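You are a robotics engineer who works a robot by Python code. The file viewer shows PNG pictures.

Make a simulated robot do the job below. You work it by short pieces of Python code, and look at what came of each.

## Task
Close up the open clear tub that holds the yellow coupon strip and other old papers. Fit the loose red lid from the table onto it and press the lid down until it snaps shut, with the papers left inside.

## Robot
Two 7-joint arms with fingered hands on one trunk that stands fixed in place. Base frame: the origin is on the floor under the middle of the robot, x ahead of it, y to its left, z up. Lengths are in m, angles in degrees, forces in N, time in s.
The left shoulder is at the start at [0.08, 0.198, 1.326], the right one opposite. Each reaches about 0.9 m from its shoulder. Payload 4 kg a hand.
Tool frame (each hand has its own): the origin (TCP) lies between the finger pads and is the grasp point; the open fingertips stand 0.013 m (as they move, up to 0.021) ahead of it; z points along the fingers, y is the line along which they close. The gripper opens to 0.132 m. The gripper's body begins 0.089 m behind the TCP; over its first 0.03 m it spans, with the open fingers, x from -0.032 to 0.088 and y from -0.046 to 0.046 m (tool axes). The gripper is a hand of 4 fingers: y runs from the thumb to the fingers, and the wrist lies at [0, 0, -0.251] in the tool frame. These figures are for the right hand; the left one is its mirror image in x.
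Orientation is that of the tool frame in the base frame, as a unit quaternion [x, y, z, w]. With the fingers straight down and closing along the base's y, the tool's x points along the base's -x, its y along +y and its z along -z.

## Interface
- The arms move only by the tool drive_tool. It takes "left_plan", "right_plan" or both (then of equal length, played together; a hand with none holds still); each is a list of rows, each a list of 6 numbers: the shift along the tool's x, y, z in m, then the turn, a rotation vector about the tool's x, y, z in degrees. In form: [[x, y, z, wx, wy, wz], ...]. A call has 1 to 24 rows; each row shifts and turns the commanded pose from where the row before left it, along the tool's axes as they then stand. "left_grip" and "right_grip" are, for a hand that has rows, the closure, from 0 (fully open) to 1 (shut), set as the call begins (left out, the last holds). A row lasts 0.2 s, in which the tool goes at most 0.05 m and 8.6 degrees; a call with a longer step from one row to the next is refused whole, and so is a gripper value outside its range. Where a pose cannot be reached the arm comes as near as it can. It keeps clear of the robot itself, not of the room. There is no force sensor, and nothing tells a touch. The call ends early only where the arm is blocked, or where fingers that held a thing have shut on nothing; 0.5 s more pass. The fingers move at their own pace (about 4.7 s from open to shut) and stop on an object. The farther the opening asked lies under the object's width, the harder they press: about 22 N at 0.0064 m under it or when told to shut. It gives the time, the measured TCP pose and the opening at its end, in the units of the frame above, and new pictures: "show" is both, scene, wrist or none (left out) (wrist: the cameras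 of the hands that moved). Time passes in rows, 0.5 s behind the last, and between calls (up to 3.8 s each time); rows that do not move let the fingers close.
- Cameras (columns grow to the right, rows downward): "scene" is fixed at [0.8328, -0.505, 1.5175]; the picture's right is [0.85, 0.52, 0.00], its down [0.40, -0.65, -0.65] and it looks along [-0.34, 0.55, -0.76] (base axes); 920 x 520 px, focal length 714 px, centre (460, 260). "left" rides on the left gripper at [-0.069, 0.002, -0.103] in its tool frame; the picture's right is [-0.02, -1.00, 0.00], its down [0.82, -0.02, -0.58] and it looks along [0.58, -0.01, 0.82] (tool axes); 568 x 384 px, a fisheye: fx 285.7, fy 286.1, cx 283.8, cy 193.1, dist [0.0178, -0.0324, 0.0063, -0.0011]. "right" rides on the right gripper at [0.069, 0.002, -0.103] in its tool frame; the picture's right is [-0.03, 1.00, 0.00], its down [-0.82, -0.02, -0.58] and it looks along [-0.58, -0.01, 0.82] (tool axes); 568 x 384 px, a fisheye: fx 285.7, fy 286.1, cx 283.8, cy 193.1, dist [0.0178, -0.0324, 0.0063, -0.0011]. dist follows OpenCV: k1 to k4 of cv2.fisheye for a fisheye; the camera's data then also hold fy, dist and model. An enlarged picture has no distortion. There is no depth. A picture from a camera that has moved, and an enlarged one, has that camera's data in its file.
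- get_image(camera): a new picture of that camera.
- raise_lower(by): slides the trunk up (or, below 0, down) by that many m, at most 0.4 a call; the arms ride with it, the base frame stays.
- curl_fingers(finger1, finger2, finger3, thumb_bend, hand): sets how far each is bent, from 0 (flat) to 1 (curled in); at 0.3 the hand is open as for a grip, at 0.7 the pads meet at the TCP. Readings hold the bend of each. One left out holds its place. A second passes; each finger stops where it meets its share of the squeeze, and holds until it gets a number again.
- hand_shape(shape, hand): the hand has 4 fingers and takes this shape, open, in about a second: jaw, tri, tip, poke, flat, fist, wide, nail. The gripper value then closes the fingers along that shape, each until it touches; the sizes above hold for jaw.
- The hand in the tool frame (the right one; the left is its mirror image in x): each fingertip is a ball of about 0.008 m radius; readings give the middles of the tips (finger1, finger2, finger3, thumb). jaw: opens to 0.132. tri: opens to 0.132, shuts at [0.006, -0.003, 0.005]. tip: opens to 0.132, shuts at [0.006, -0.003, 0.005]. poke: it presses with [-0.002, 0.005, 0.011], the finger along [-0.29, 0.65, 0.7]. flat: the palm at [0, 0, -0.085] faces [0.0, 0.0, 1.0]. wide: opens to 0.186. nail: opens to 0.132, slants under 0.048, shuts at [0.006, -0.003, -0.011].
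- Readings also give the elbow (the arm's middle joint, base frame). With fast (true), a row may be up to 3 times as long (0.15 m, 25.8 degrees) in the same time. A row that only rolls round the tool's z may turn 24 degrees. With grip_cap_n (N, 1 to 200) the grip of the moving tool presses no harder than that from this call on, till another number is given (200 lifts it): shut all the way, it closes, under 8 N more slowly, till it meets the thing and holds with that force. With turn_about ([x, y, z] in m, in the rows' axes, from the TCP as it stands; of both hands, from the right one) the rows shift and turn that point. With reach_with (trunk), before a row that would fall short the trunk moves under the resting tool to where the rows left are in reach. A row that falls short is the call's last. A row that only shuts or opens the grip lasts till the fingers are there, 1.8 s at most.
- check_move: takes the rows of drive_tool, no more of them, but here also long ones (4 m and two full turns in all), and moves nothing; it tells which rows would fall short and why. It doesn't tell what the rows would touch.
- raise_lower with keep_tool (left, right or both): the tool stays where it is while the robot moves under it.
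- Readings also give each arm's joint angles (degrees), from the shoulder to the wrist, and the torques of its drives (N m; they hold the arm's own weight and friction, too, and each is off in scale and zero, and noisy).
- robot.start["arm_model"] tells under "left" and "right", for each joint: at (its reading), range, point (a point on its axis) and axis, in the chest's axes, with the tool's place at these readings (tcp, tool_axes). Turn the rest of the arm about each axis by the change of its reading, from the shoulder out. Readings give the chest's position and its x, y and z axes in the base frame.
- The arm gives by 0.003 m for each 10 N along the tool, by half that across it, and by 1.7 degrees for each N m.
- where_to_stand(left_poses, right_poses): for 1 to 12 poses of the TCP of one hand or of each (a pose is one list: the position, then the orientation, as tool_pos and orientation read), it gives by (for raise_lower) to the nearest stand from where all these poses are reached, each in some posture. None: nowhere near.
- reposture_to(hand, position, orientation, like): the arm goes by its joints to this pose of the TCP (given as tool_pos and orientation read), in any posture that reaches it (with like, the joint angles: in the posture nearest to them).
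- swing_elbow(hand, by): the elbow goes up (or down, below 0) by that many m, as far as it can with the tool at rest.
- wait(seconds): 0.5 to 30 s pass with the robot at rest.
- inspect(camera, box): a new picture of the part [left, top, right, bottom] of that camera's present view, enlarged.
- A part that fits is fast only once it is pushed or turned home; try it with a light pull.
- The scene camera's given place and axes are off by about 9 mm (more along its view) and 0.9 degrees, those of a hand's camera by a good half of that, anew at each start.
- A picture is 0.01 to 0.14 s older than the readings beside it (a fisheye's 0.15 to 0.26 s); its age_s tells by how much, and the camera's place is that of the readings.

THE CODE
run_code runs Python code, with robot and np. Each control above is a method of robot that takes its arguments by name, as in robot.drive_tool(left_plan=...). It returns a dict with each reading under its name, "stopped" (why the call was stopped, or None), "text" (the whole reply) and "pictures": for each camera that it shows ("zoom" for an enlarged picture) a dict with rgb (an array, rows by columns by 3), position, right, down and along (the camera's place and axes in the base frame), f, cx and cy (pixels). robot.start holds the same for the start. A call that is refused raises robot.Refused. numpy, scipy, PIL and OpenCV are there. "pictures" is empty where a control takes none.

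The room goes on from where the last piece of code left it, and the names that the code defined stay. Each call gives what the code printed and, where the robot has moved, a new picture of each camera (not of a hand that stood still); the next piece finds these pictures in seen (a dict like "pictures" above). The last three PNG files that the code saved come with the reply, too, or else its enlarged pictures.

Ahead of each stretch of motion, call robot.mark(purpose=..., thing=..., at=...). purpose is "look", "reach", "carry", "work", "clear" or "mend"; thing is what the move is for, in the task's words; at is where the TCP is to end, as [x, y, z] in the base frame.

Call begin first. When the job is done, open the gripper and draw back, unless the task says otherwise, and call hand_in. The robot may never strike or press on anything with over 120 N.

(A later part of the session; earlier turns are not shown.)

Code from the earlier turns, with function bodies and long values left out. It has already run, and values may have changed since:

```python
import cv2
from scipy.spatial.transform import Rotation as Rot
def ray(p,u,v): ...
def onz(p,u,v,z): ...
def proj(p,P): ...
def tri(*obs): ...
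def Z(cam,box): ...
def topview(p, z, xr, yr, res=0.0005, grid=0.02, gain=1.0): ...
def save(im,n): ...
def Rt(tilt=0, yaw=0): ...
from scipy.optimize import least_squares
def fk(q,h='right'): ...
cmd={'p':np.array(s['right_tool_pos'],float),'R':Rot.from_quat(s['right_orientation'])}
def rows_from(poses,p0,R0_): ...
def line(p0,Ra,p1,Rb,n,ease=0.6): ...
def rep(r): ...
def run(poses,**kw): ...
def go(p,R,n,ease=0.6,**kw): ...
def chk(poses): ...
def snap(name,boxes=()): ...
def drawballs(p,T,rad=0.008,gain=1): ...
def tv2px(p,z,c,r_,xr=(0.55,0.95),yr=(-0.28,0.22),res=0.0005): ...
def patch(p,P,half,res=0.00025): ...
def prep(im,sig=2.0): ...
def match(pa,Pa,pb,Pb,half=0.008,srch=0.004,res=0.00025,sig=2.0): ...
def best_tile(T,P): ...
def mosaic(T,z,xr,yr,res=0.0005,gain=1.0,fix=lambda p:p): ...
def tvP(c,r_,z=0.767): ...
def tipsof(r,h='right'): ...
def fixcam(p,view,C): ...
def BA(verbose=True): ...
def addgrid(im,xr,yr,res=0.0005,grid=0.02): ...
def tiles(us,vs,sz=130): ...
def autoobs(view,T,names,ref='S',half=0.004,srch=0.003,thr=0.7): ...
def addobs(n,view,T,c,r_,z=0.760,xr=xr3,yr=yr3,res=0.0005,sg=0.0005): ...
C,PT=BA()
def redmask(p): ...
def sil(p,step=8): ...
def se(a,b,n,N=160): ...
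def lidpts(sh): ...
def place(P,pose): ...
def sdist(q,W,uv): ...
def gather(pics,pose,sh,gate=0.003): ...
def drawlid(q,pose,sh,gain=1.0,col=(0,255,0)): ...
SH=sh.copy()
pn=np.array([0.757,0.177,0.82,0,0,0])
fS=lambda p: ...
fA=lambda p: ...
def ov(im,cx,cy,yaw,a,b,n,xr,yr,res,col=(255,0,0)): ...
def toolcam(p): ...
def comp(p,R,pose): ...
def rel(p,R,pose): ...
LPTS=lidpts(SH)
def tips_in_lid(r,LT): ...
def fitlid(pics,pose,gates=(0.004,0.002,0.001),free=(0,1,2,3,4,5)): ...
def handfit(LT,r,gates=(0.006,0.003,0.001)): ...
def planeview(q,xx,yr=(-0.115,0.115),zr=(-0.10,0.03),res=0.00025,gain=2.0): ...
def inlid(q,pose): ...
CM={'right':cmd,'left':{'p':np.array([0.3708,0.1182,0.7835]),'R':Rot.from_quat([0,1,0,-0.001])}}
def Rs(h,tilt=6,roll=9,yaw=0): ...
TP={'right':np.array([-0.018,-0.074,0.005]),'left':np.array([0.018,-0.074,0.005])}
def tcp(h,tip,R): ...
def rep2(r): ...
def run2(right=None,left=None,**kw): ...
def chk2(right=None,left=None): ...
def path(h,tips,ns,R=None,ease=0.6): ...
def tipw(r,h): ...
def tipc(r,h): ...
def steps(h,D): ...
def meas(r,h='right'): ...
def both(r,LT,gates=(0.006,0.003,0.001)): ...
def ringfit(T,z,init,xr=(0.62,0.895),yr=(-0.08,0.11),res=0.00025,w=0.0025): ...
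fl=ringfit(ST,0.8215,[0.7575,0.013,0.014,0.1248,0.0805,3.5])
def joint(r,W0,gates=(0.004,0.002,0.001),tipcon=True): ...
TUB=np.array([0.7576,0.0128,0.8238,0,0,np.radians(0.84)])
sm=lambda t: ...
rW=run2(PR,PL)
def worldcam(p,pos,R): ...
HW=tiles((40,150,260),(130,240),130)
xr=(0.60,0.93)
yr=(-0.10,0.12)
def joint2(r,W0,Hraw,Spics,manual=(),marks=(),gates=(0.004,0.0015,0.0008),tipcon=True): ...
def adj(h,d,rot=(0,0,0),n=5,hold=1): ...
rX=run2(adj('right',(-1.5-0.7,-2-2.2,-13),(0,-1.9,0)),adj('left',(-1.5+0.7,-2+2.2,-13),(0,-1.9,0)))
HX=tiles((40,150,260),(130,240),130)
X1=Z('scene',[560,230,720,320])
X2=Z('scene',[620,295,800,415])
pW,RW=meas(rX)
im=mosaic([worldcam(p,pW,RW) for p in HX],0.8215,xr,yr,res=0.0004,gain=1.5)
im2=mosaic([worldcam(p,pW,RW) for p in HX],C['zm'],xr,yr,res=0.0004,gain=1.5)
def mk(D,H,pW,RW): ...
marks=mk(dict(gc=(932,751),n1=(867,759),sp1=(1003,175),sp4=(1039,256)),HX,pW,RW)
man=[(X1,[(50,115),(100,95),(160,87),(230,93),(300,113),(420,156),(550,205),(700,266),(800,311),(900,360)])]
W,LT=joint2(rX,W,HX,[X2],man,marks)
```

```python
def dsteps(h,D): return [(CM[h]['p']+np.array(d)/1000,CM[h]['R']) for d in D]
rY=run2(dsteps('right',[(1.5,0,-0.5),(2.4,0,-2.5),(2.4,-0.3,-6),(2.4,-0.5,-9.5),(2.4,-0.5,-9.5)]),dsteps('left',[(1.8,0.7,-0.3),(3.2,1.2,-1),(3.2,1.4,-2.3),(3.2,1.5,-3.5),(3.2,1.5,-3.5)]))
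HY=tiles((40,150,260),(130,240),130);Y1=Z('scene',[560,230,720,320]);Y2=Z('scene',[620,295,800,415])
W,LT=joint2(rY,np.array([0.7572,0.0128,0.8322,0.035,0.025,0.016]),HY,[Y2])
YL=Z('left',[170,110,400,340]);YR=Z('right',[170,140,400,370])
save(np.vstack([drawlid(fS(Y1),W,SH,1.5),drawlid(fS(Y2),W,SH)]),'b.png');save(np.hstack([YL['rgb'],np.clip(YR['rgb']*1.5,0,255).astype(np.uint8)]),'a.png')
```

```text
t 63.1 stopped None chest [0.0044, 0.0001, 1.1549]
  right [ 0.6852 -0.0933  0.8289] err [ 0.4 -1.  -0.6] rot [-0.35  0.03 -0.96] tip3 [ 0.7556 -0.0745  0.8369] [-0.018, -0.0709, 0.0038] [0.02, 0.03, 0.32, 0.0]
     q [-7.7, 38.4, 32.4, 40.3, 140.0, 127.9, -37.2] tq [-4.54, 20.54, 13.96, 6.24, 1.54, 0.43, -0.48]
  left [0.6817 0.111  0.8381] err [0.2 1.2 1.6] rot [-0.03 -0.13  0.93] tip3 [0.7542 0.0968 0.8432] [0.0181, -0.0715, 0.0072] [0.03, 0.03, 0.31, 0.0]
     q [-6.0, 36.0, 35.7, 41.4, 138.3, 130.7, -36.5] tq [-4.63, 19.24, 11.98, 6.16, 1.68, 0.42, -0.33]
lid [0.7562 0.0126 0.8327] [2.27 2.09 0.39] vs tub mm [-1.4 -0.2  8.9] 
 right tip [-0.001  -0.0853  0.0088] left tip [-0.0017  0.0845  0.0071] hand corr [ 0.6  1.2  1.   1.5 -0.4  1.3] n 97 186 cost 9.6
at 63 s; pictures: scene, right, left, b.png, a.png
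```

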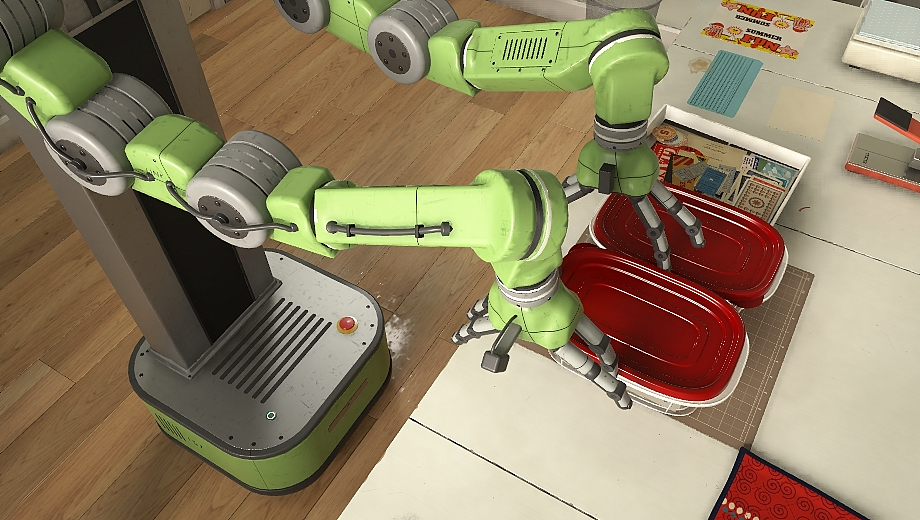

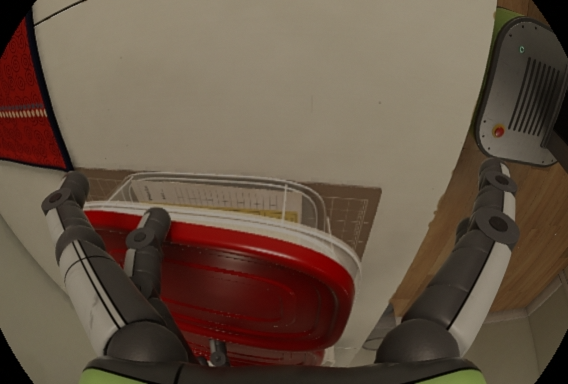

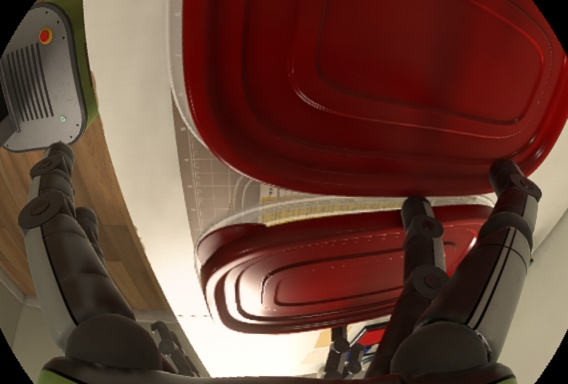

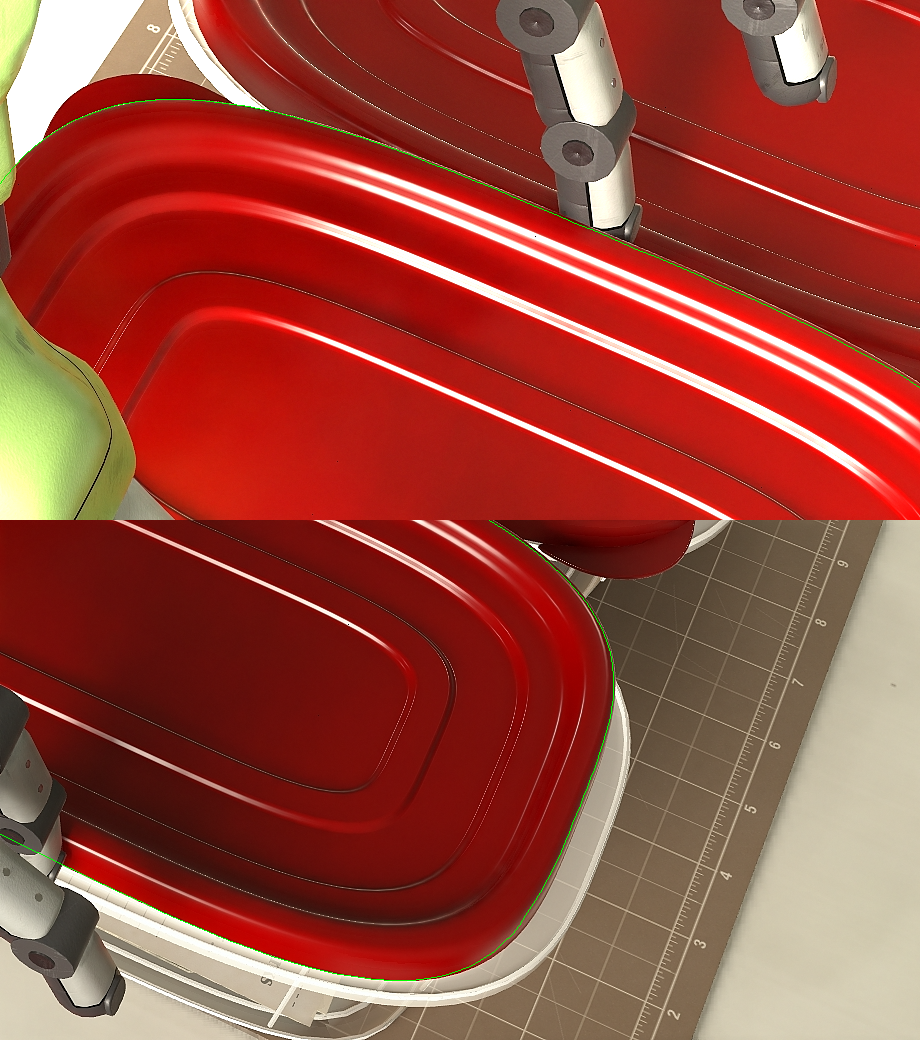

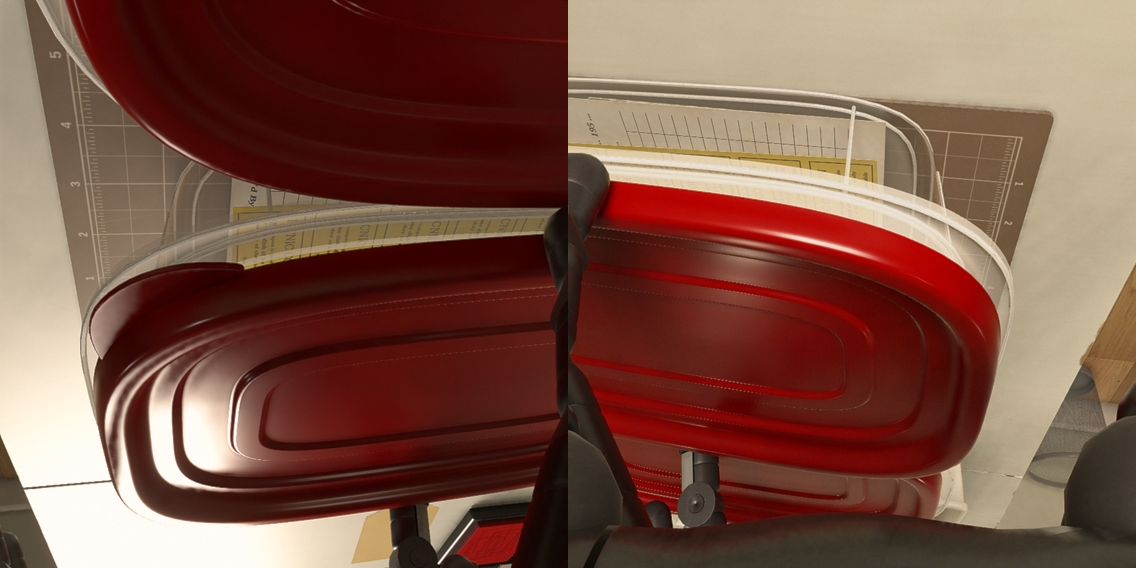

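```python
rZ=run2(dsteps('right',[(0.5,-1.5,-0.7),(0.5,-3,-1),(0.5,-5,-1),(0.5,-8,0),(0.5,-8,0)]),dsteps('left',[(0,1.5,0),(0,3,0),(0,5,0.8),(0,8,3),(0,8,3)]))
HZ=tiles((40,150,260),(130,240),130);Y1=Z('scene',[560,230,720,320]);Y2=Z('scene',[620,295,800,415])
W,LT=joint2(rZ,np.array([0.7572,0.0128,0.8275,0,0,0.014]),HZ,[Y2],tipcon=False,gates=(0.006,0.002,0.0008))
YL=Z('left',[170,110,400,340]);YR=Z('right',[170,140,400,370])
save(np.vstack([drawlid(fS(Y1),W,SH,1.5),drawlid(fS(Y2),TUB,SH,col=(0,255,255))]),'b.png');save(np.hstack([YL['rgb'],np.clip(YR['rgb']*1.5,0,255).astype(np.uint8)]),'a.png')
```

```text
t 64.8 stopped None chest [0.0044, 0.0001, 1.1549]
  right [ 0.6857 -0.0989  0.8282] err [ 0.4  1.4 -1.3] rot [-0.24 -0.02 -0.14] tip3 [ 0.7558 -0.0792  0.8363] [-0.018, -0.0709, 0.0038] [0.02, 0.03, 0.32, 0.0]
     q [-7.0, 38.2, 32.6, 40.2, 140.2, 128.0, -38.7] tq [-0.77, 19.52, 13.69, 6.14, 0.07, -0.03, -0.14]
  left [0.6823 0.1152 0.8409] err [ 0.8 -2.6  1.4] rot [-0.06  0.06  0.1 ] tip3 [0.7546 0.0994 0.8462] [0.0187, -0.0715, 0.0068] [0.03, 0.03, 0.31, 0.0]
     q [-5.3, 36.0, 36.2, 41.0, 138.2, 131.4, -38.2] tq [-1.19, 18.65, 12.34, 6.34, 0.17, -0.13, 0.11]
lid [ 0.7541 -0.0369  0.8936] [-6.59  1.3   0.49] vs tub mm [ -3.5 -49.7  69.8] 
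 right tip [-0.0309  0.0423 -0.0522] left tip [ 0.0026  0.1408 -0.0314] hand corr [-34.9  79.   10.4  49.2  45.6  -1.1] n 102 232 cost 167.7
at 65 s; pictures: scene, right, left, b.png, a.png
```

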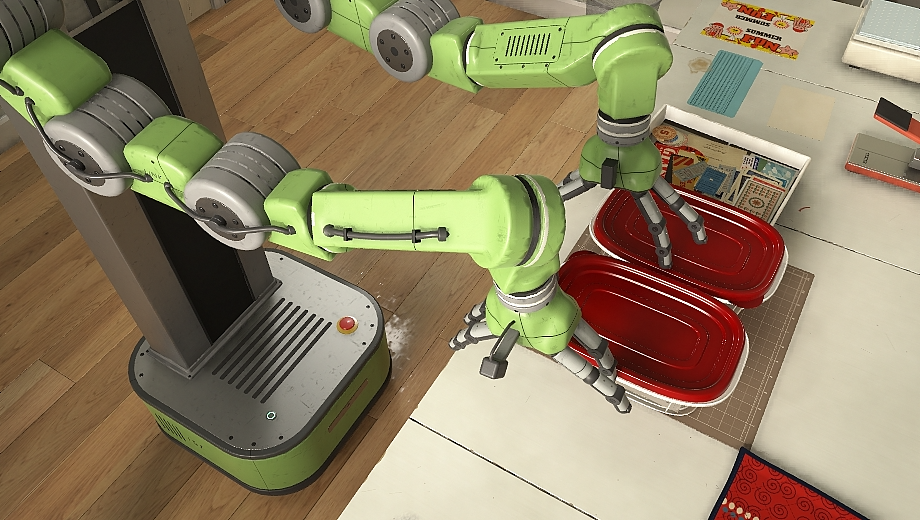

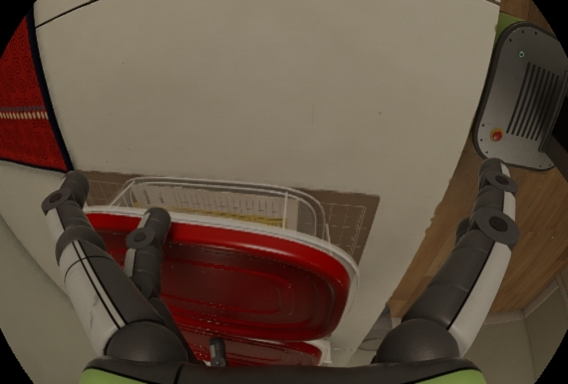

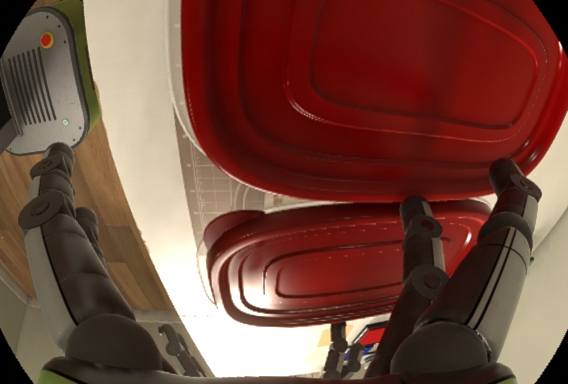

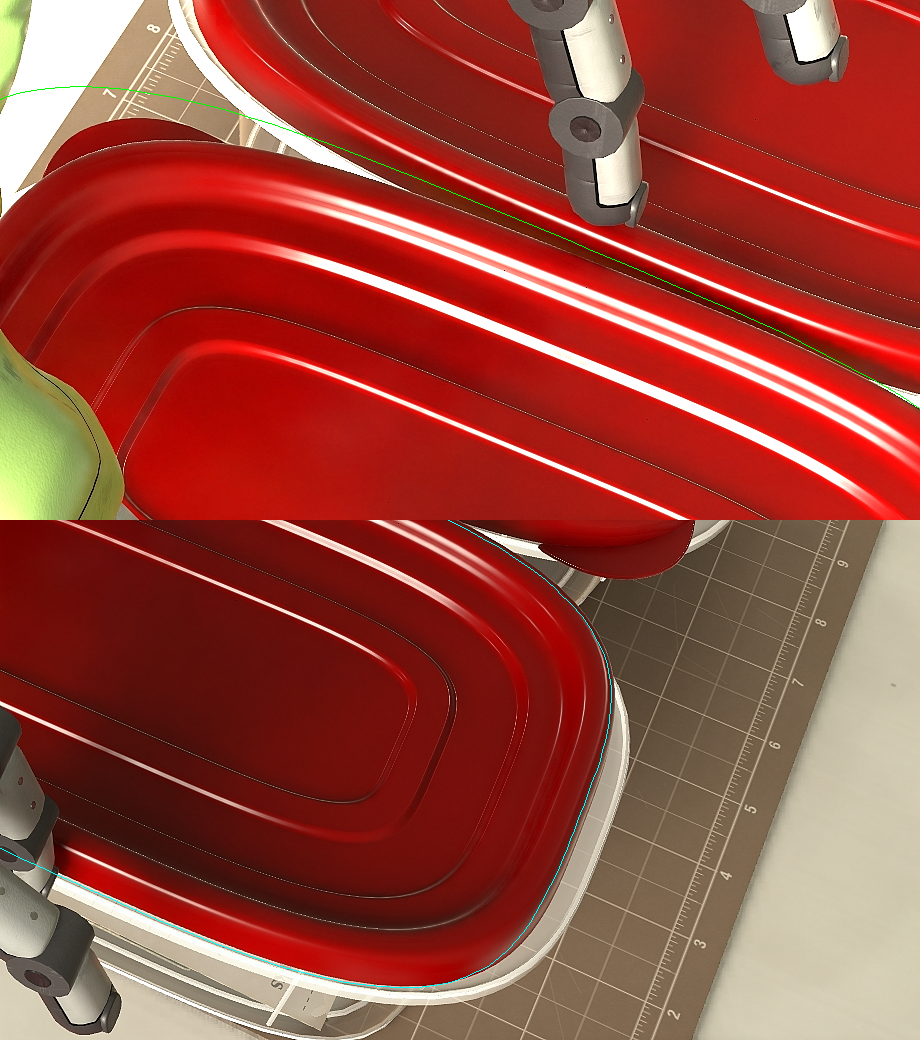

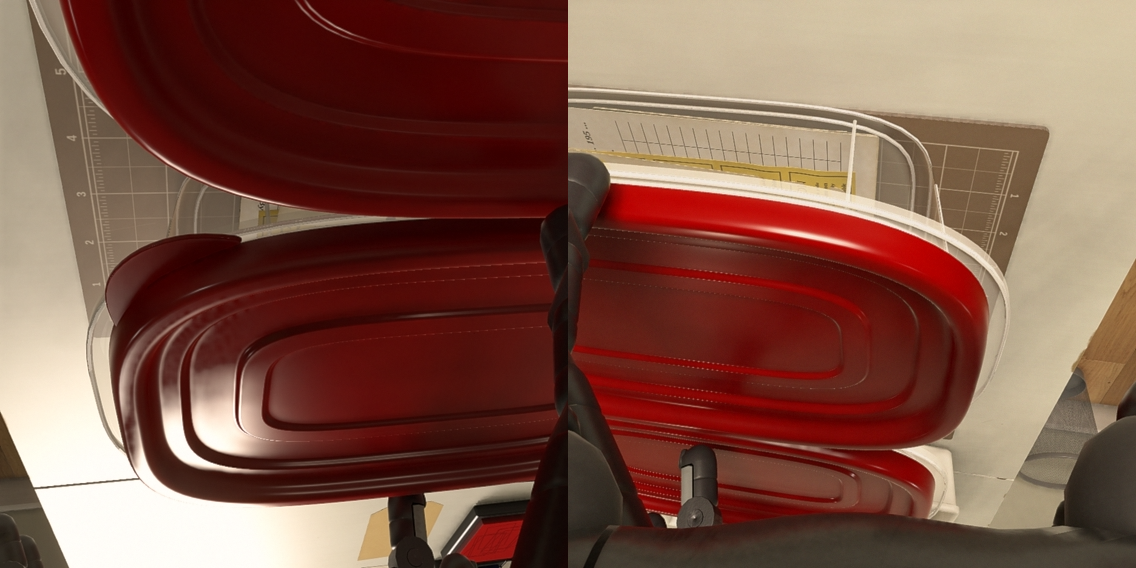

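```python
man=[(Y1,[(50,176),(100,152),(170,140),(240,143),(300,157),(400,188),(550,244),(700,304),(800,347),(900,396)])]
W,LT=joint2(rZ,TUB+[0.0005,0,0.001,0,0,0],HZ,[Y2],man,tipcon=False,gates=(0.003,0.0012,0.0008))
pW,RW=meas(rZ)
im=mosaic([worldcam(p,pW,RW) for p in HZ],0.8215,xr,yr,res=0.0004,gain=1.3);ov(im,*fl,xr,yr,0.0004,(0,0,255))
im2=mosaic([worldcam(p,pW,RW) for p in HZ],C['zm'],xr,yr,res=0.0004,gain=1.5)
for n in('gc','n1','sp1','sp4','f1'): cv2.circle(im2,(int((yr[1]-PT[n][1])/0.0004),int((xr[1]-PT[n][0])/0.0004)),14,(0,0,255),1)
save(np.hstack([im,im2]),'a.png')
save(np.vstack([drawlid(fS(Y1),W,SH,1.5),drawlid(fS(Y2),W,SH)]),'b.png')
B1=Z('scene',[640,350,770,424]);B2=Z('scene',[670,250,800,324])
save(np.vstack([B1['rgb'],B2['rgb']]),'c.png')
```

```text
lid [0.7579 0.0155 0.8221] [0.61 0.25 0.7 ] vs tub mm [ 0.3  2.7 -1.7] 
 right tip [-0.0019 -0.0945  0.015 ] left tip [-0.0023  0.0842  0.0232] hand corr [ 1.5 -0.3 -0.6  3.2 -0.3  1.3] n 99 176 cost 15.3
at 65 s; pictures: a.png, b.png, c.png
```

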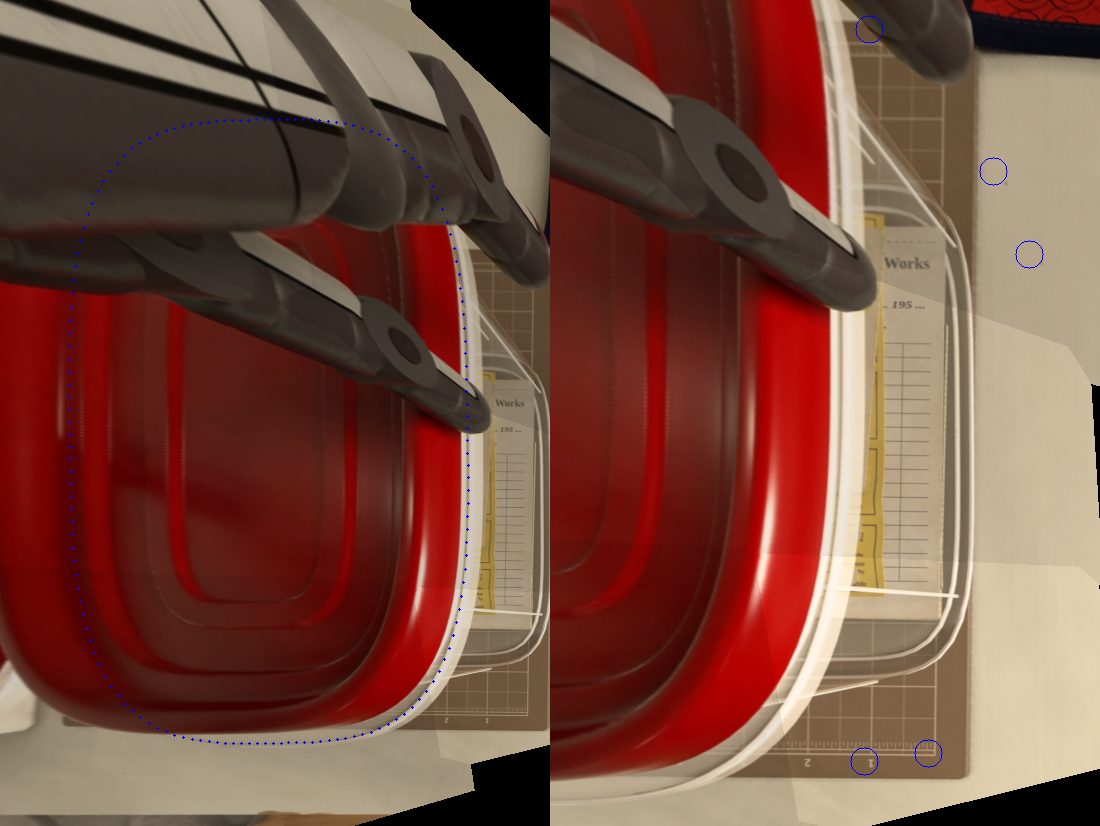

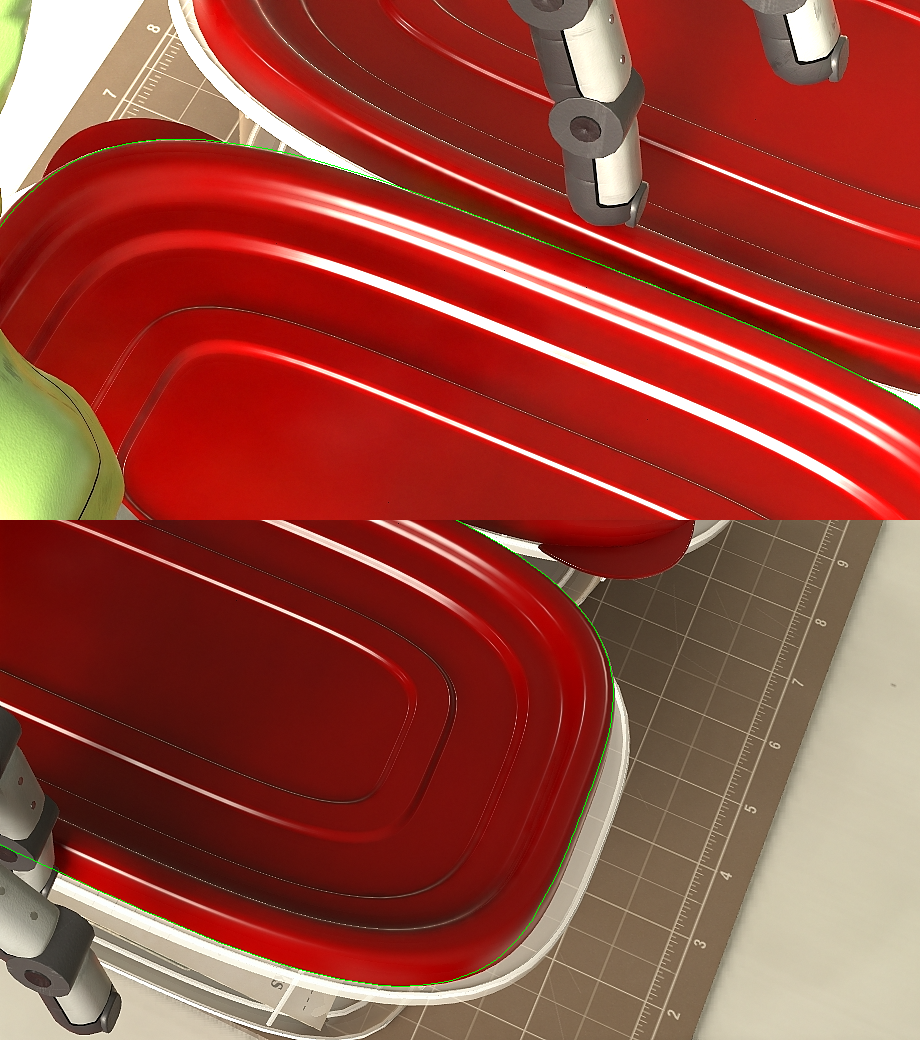

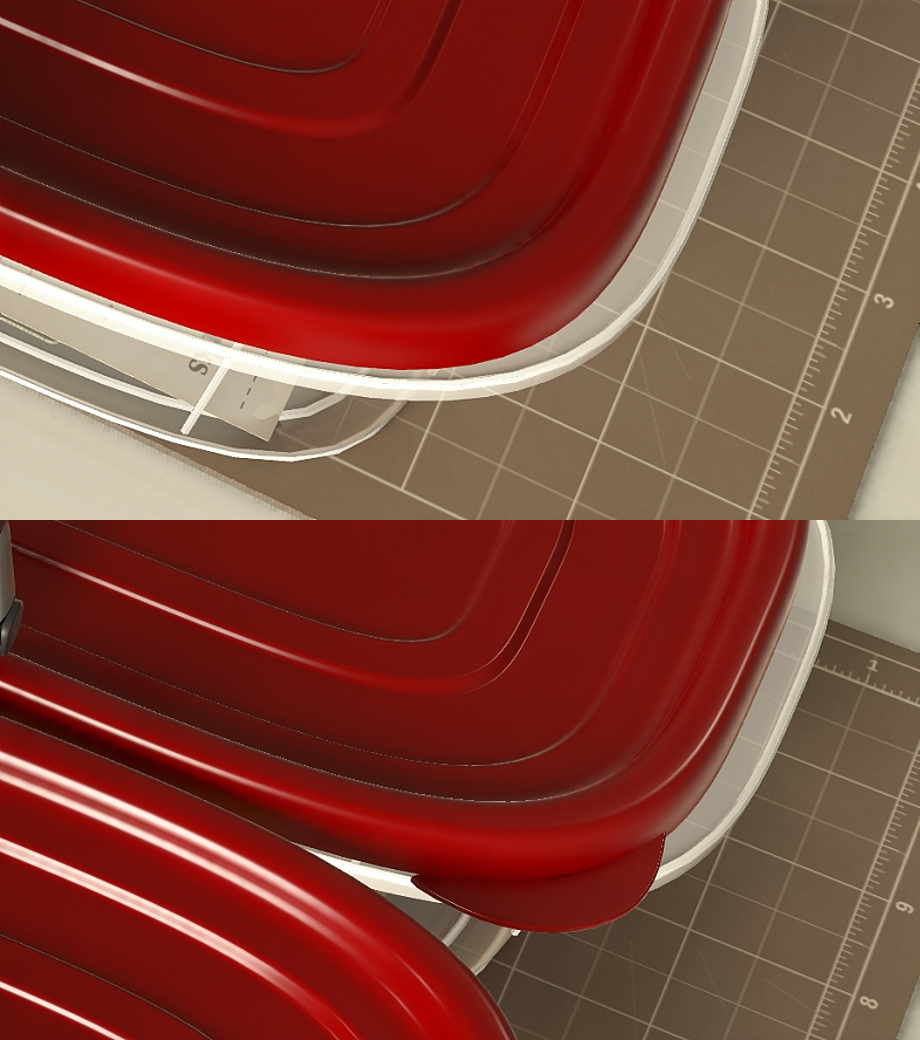

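```python
PRE=[B1,Z('scene',[680,295,780,352]),Z('scene',[565,240,685,308])]
Rp=Rs('right',10,0,0)
PR=line(cmd['p'],cmd['R'],[0.716,0.0128,0.872],Rp,8);z0=cmd['p'][2]
PL=line(CM['left']['p'],CM['left']['R'],[0.52,0.175,0.89],CM['left']['R'],8);zl=CM['left']['p'][2]
for i in range(8):
    t=min(1,(i+1)/4);PR[i][0][2]=z0+(0.872-z0)*(1-(1-t)**2);PL[i][0][2]=zl+(0.89-zl)*(1-(1-t)**2)
chk2(PR,PL)
robot.mark(purpose='reach',thing='red lid on the open clear tub',at=[0.718,0.013,0.845])
r=run2(PR,PL)
r=robot.hand_shape(shape='flat',hand='right');print(r['right_fingertips'],r['right_bend'])
r0=robot.curl_fingers(finger1=0.1,finger2=0.1,hand='right');rep(r0)
```

```text
every row is in reach
left fingertips at the last pose, as now bent (base frame): [[0.417, 0.187, 0.887], [0.419, 0.152, 0.891], [0.591, 0.158, 0.896], [0.617, 0.197, 0.917]]
right fingertips at the last pose, as now bent (base frame): [[0.613, -0.004, 0.865], [0.613, 0.032, 0.865], [0.786, 0.032, 0.88], [0.813, -0.003, 0.903]]
t 67.9 stopped None chest [0.0029, 0.0005, 1.1531]
  right [0.7163 0.0144 0.8711] err [ 0.3  1.6 -0.9] rot [-0.18  0.1   0.23] tip3 [0.7867 0.0327 0.8795] [-0.018, -0.0709, 0.0038] [0.02, 0.03, 0.32, 0.0]
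     q [-19.8, 63.8, 13.5, 27.6, 137.1, 117.3, -20.6] tq [-0.43, 23.05, 13.44, 6.03, -0.04, -0.2, -0.11]
  left [0.5203 0.1724 0.8919] err [ 0.3 -2.6  1.9] rot [-0.06  0.06  0.1 ] tip3 [0.5926 0.1566 0.8972] [0.0187, -0.0715, 0.0068] [0.03, 0.03, 0.31, 0.0]
     q [0.6, -14.3, 93.5, 45.7, 118.6, 158.3, -63.3] tq [-0.8, 10.26, 11.45, 5.69, 0.25, -0.1, 0.08]
[[0.0175, 0.0308, 0.0163], [-0.0175, 0.0158, 0.015], [-0.0186, -0.0146, 0.0154], [0.0186, 0.022, 0.0035]] [0.52, 0.6, 0.61, 0.71]
t 70.1 stopped None pos [0.7163, 0.0145, 0.871] err [ 0.0003  0.0017 -0.001 ] rot err [-0.1826  0.1026  0.228 ]
 w 0.0135 fingers [0.38, 0.42, 0.65, 0.3] q [-19.8, 63.8, 13.5, 27.5, 137.1, 117.3, -20.5] tq [-0.66, 22.36, 13.66, 6.03, -0.09, -0.16, -0.12] chest [0.003, 0.0005, 1.1531] elbow [0.3811, -0.0891, 1.078]
 tips tool [[0.018, 0.0564, 0.0131], [-0.0186, 0.0513, 0.0135], [-0.0176, -0.0084, 0.0143], [0.0182, 0.036, -0.0053]]
 tips base [[0.6631, -0.0038, 0.8485], [0.668, 0.0328, 0.8488], [0.727, 0.0321, 0.8583], [0.68, -0.0038, 0.8701]]
at 70 s; pictures: scene, right, left, 536_zoom.png, 537_zoom.png
```

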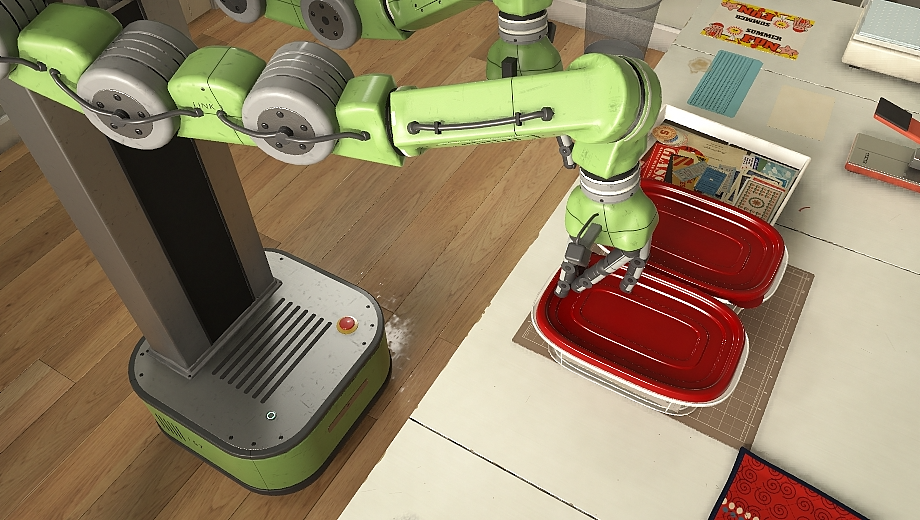

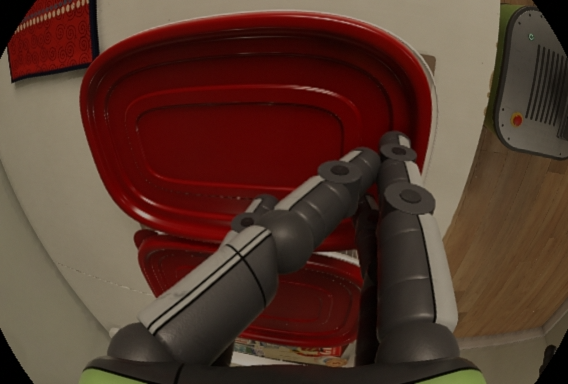

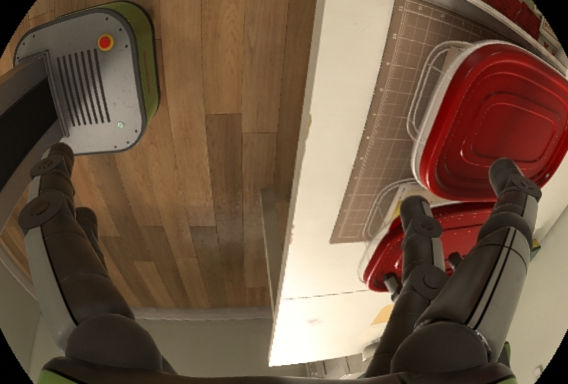

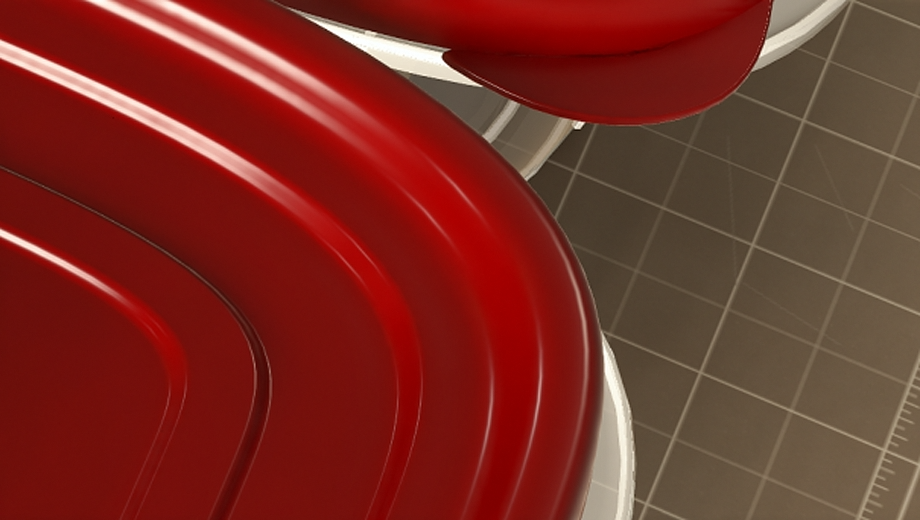

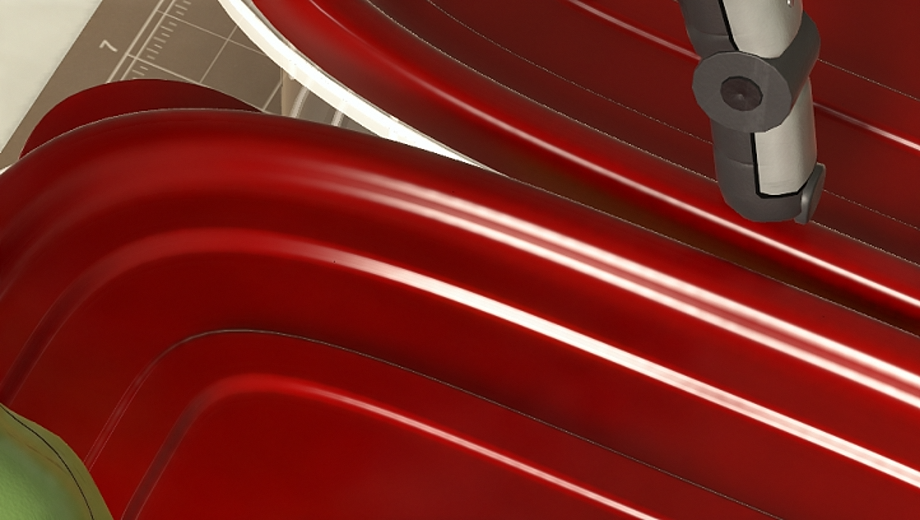

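```python
PRE2=[Z('scene',[525,270,645,338]),Z('scene',[535,320,665,394]),Z('scene',[640,350,770,424]),Z('scene',[680,295,780,352])]
r=robot.curl_fingers(finger1=0.7,finger2=0.7,finger3=0.7,thumb_bend=0.7,hand='right');rep(r)
Rp=Rs('right',21,0,0)
PR=line(cmd['p'],cmd['R'],[0.758,0.012,0.856],Rp,4);chk2(PR)
r1=run(PR+PR[-1:])
K1=Z('right',[180,120,400,340]);K2=Z('scene',[580,260,720,340])
```

```text
t 71.4 stopped None pos [0.7163, 0.0145, 0.871] err [ 0.0003  0.0017 -0.001 ] rot err [-0.1826  0.1026  0.228 ]
 w 0.0258 fingers [0.48, 0.58, 0.62, 0.28] q [-19.8, 63.8, 13.5, 27.5, 137.1, 117.3, -20.5] tq [-0.78, 22.79, 13.94, 6.24, -0.15, -0.11, -0.13] chest [0.003, 0.0005, 1.1531] elbow [0.3811, -0.0891, 1.078]
 tips tool [[0.0182, 0.0395, 0.0163], [-0.0178, 0.0229, 0.0123], [-0.0174, -0.0181, 0.0113], [0.0182, 0.0001, 0.0115]]
 tips base [[0.6803, -0.0039, 0.8482], [0.6958, 0.0322, 0.8549], [0.736, 0.032, 0.8629], [0.7183, -0.0037, 0.8597]]
every row is in reach
right fingertips at the last pose, as now bent (base frame): [[0.726, -0.005, 0.826], [0.741, 0.032, 0.835], [0.778, 0.032, 0.852], [0.763, -0.004, 0.846]]
t 73.1 stopped None pos [0.7586, 0.0145, 0.854] err [ 0.0006  0.0025 -0.002 ] rot err [-0.1741  0.1439  0.0501]
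 w 0.0087 fingers [0.64, 0.7, 0.7, 0.7] q [-19.8, 61.0, 9.9, 33.7, 141.2, 102.2, -12.6] tq [-0.87, 21.8, 14.48, 6.39, -0.31, -0.24, -0.17] chest [0.0031, 0.0005, 1.1531] elbow [0.3804, -0.0898, 1.0485]
 tips tool [[0.0188, 0.0154, 0.0093], [-0.0176, 0.0076, 0.0053], [-0.0183, -0.0078, 0.005], [0.0183, -0.0074, 0.0056]]
 tips base [[0.7475, -0.0044, 0.8399], [0.7534, 0.0321, 0.8463], [0.7677, 0.0328, 0.852], [0.7675, -0.0038, 0.8515]]
at 73 s; pictures: scene, right, 546_zoom.png, 550_zoom.png, 551_zoom.png
```

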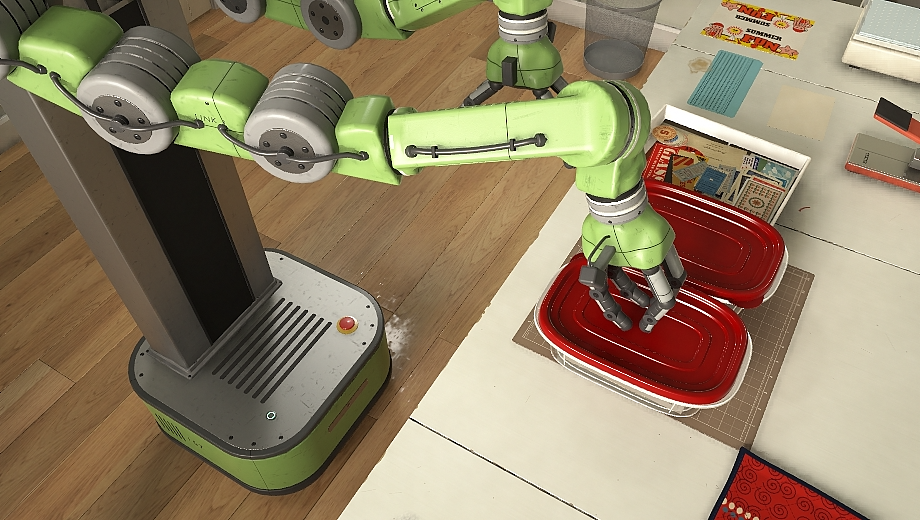

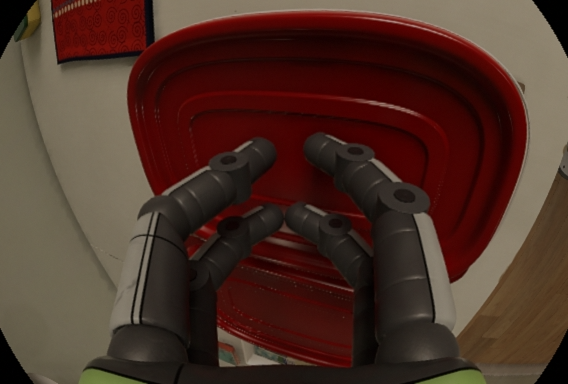

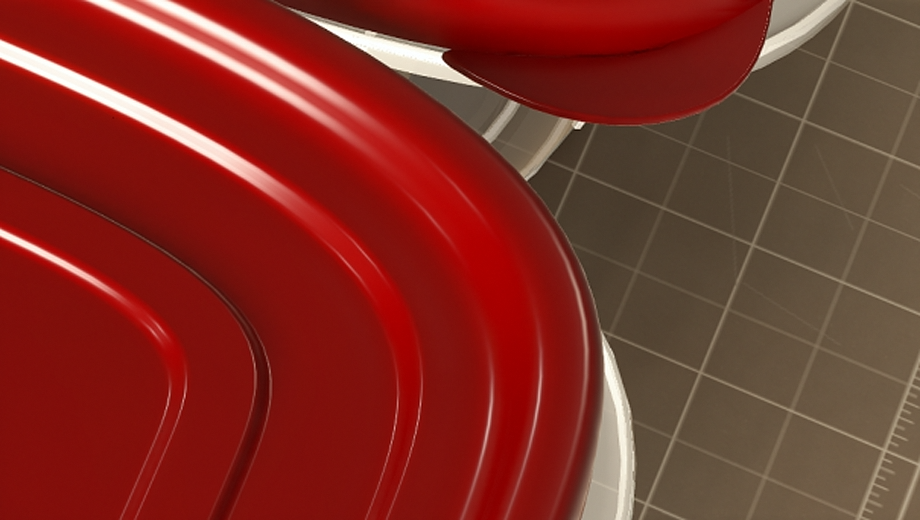

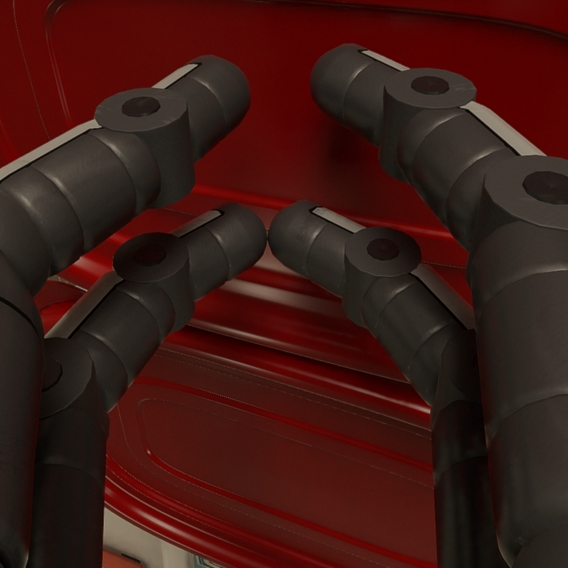

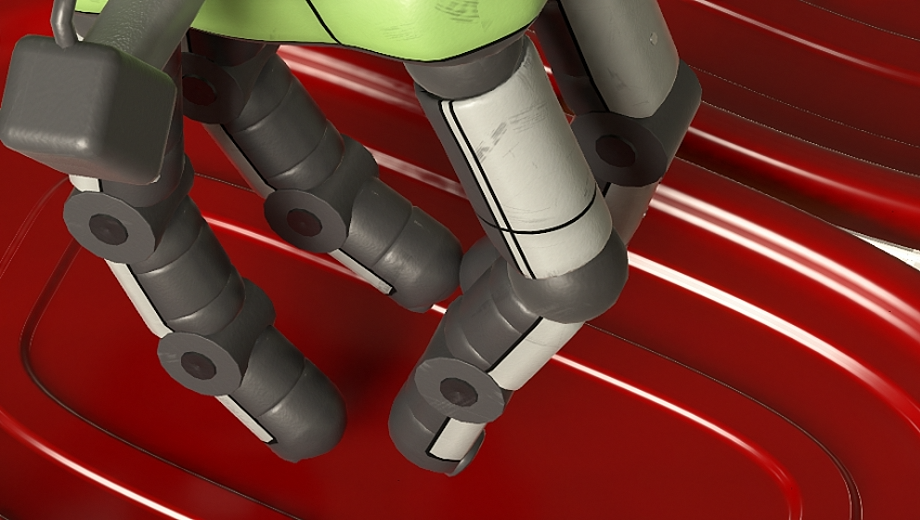

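```python
BOX=[[525,270,645,338],[535,320,665,394],[640,350,770,424],[680,295,780,352]]
def shots(): return [Z('scene',b) for b in BOX]
def sheet(A,B,n):
    rows=[np.hstack([cv2.resize(a['rgb'],None,fx=0.62,fy=0.62,interpolation=cv2.INTER_AREA),cv2.resize(b['rgb'],None,fx=0.62,fy=0.62,interpolation=cv2.INTER_AREA)]) for a,b in zip(A,B)];save(np.vstack(rows),n)
P1=shots();sheet(PRE2,P1,'a.png')
def lidS(P,W0,free=(0,1,5)):
    W=W0.copy();NB=place(LPTS,pn);free=list(free)
    for gate in(0.005,0.0015,0.0007):
        G=[(q,uv[sdist(q,NB,uv)>0.004]) for q,uv in gather([fS(p) for p in P],W,SH,gate)];G=[g for g in G if len(g[1])];W1=W.copy()
        def f(x):
            w=W1.copy();w[free]+=x*1e-3;A=place(LPTS,w);return np.concatenate([sdist(q,A,uv) for q,uv in G])*1000
        so=least_squares(f,np.full(len(free),0.1),loss='cauchy',f_scale=0.3);W[free]+=so.x*1e-3
    print('lid',((W[:3]-TUB[:3])*1000).round(2),np.degrees(W[3:]).round(2),len(so.fun));return W
def tubshift(A,B):
    o=[]
    for i,P in((2,[0.822,-0.028,0.7655]),(1,[0.690,-0.033,0.7655])):
        Q,sc=match(fS(A[i]),np.array(P),fS(B[i]),np.array(P),half=0.005,srch=0.008);o.append((((Q-P)*1000)[:2].round(2).tolist(),round(float(sc),2)))
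    print('tub shift',o)
Wa=lidS(PRE2,TUB);Wb=lidS(P1,TUB+[0.004,0,0,0,0,0]);tubshift(PRE2,P1)
```

```text
lid [0.15 0.71 0.  ] [0.   0.   0.89] 304
lid [ 3.45 -0.37  0.  ] [0.   0.   1.03] 325
tub shift [([4.03, -0.5], 0.93), ([4.1, -0.49], 0.99)]
at 73 s; pictures: a.png
```

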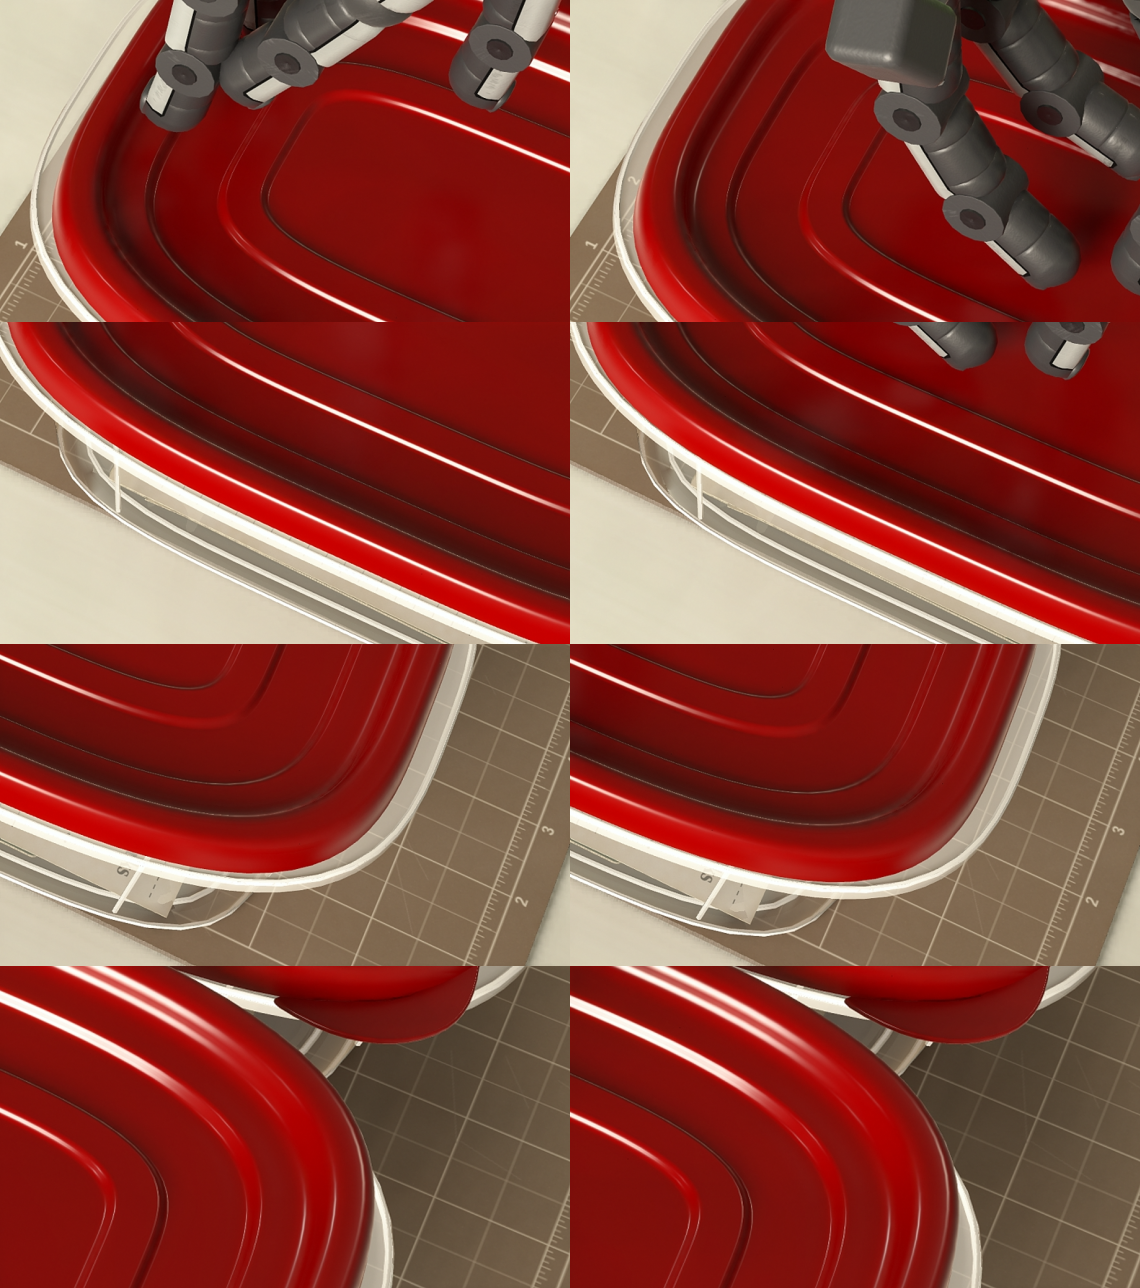

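```python
def force(r,ref):
    q=np.array(r['right_joint angles'],float);p0,_=fk(q);J=np.stack([(fk(q+np.eye(7)[i]*0.1)[0]-p0)/np.radians(0.1) for i in range(7)],1)
    F=np.linalg.lstsq(J.T,-(np.array(r['right_joint torques'])-ref),rcond=None)[0];print(' force on hand',F.round(1));return F
ref=np.array([-0.7,22.8,14.3,6.6,-0.3,-0.25,-0.15])
robot.mark(purpose='work',thing='red lid on the open clear tub',at=[0.761,0.012,0.836])
p1=np.array([0.7625,0.011,0.849]);p2=p1+[0,0,-0.013]
r2=run(line(cmd['p'],cmd['R'],p1,Rp,3,0)+line(p1,Rp,p2,Rp,4,0));force(r2,ref)
P2=shots();Wc=lidS(P2,Wb);tubshift(PRE2,P2);K2=Z('scene',[580,260,720,340]);sheet(P1[1:3],P2[1:3],'a.png');save(K2['rgb'],'b.png')
```

```text
t 75.0 stopped None pos [0.7629, 0.0116, 0.8425] err [0.0004 0.0006 0.0065] rot err [-0.0797 -0.1099 -0.0148]
 w 0.0002 fingers [0.71, 0.71, 0.7, 0.7] q [-19.5, 64.1, 5.8, 30.9, 143.4, 97.0, -10.0] tq [-1.06, 15.91, 8.63, 2.78, 0.15, 0.04, -0.11] chest [0.0015, 0.0005, 1.152] elbow [0.3822, -0.0894, 1.0573]
 tips tool [[0.0187, 0.0065, 0.0044], [-0.0182, 0.008, 0.0045], [-0.0176, -0.0075, 0.0069], [0.0182, -0.0086, 0.0043]]
 tips base [[0.7584, -0.0071, 0.8361], [0.7571, 0.0298, 0.8354], [0.7724, 0.0292, 0.8387], [0.7725, -0.0066, 0.8416]]
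 force on hand [-3.1 -1.5 11.3]
lid [ 4.82 -0.11  0.  ] [0.   0.   0.98] 323
tub shift [([5.38, -0.28], 0.93), ([5.56, -0.16], 0.99)]
at 75 s; pictures: scene, right, a.png, b.png
```

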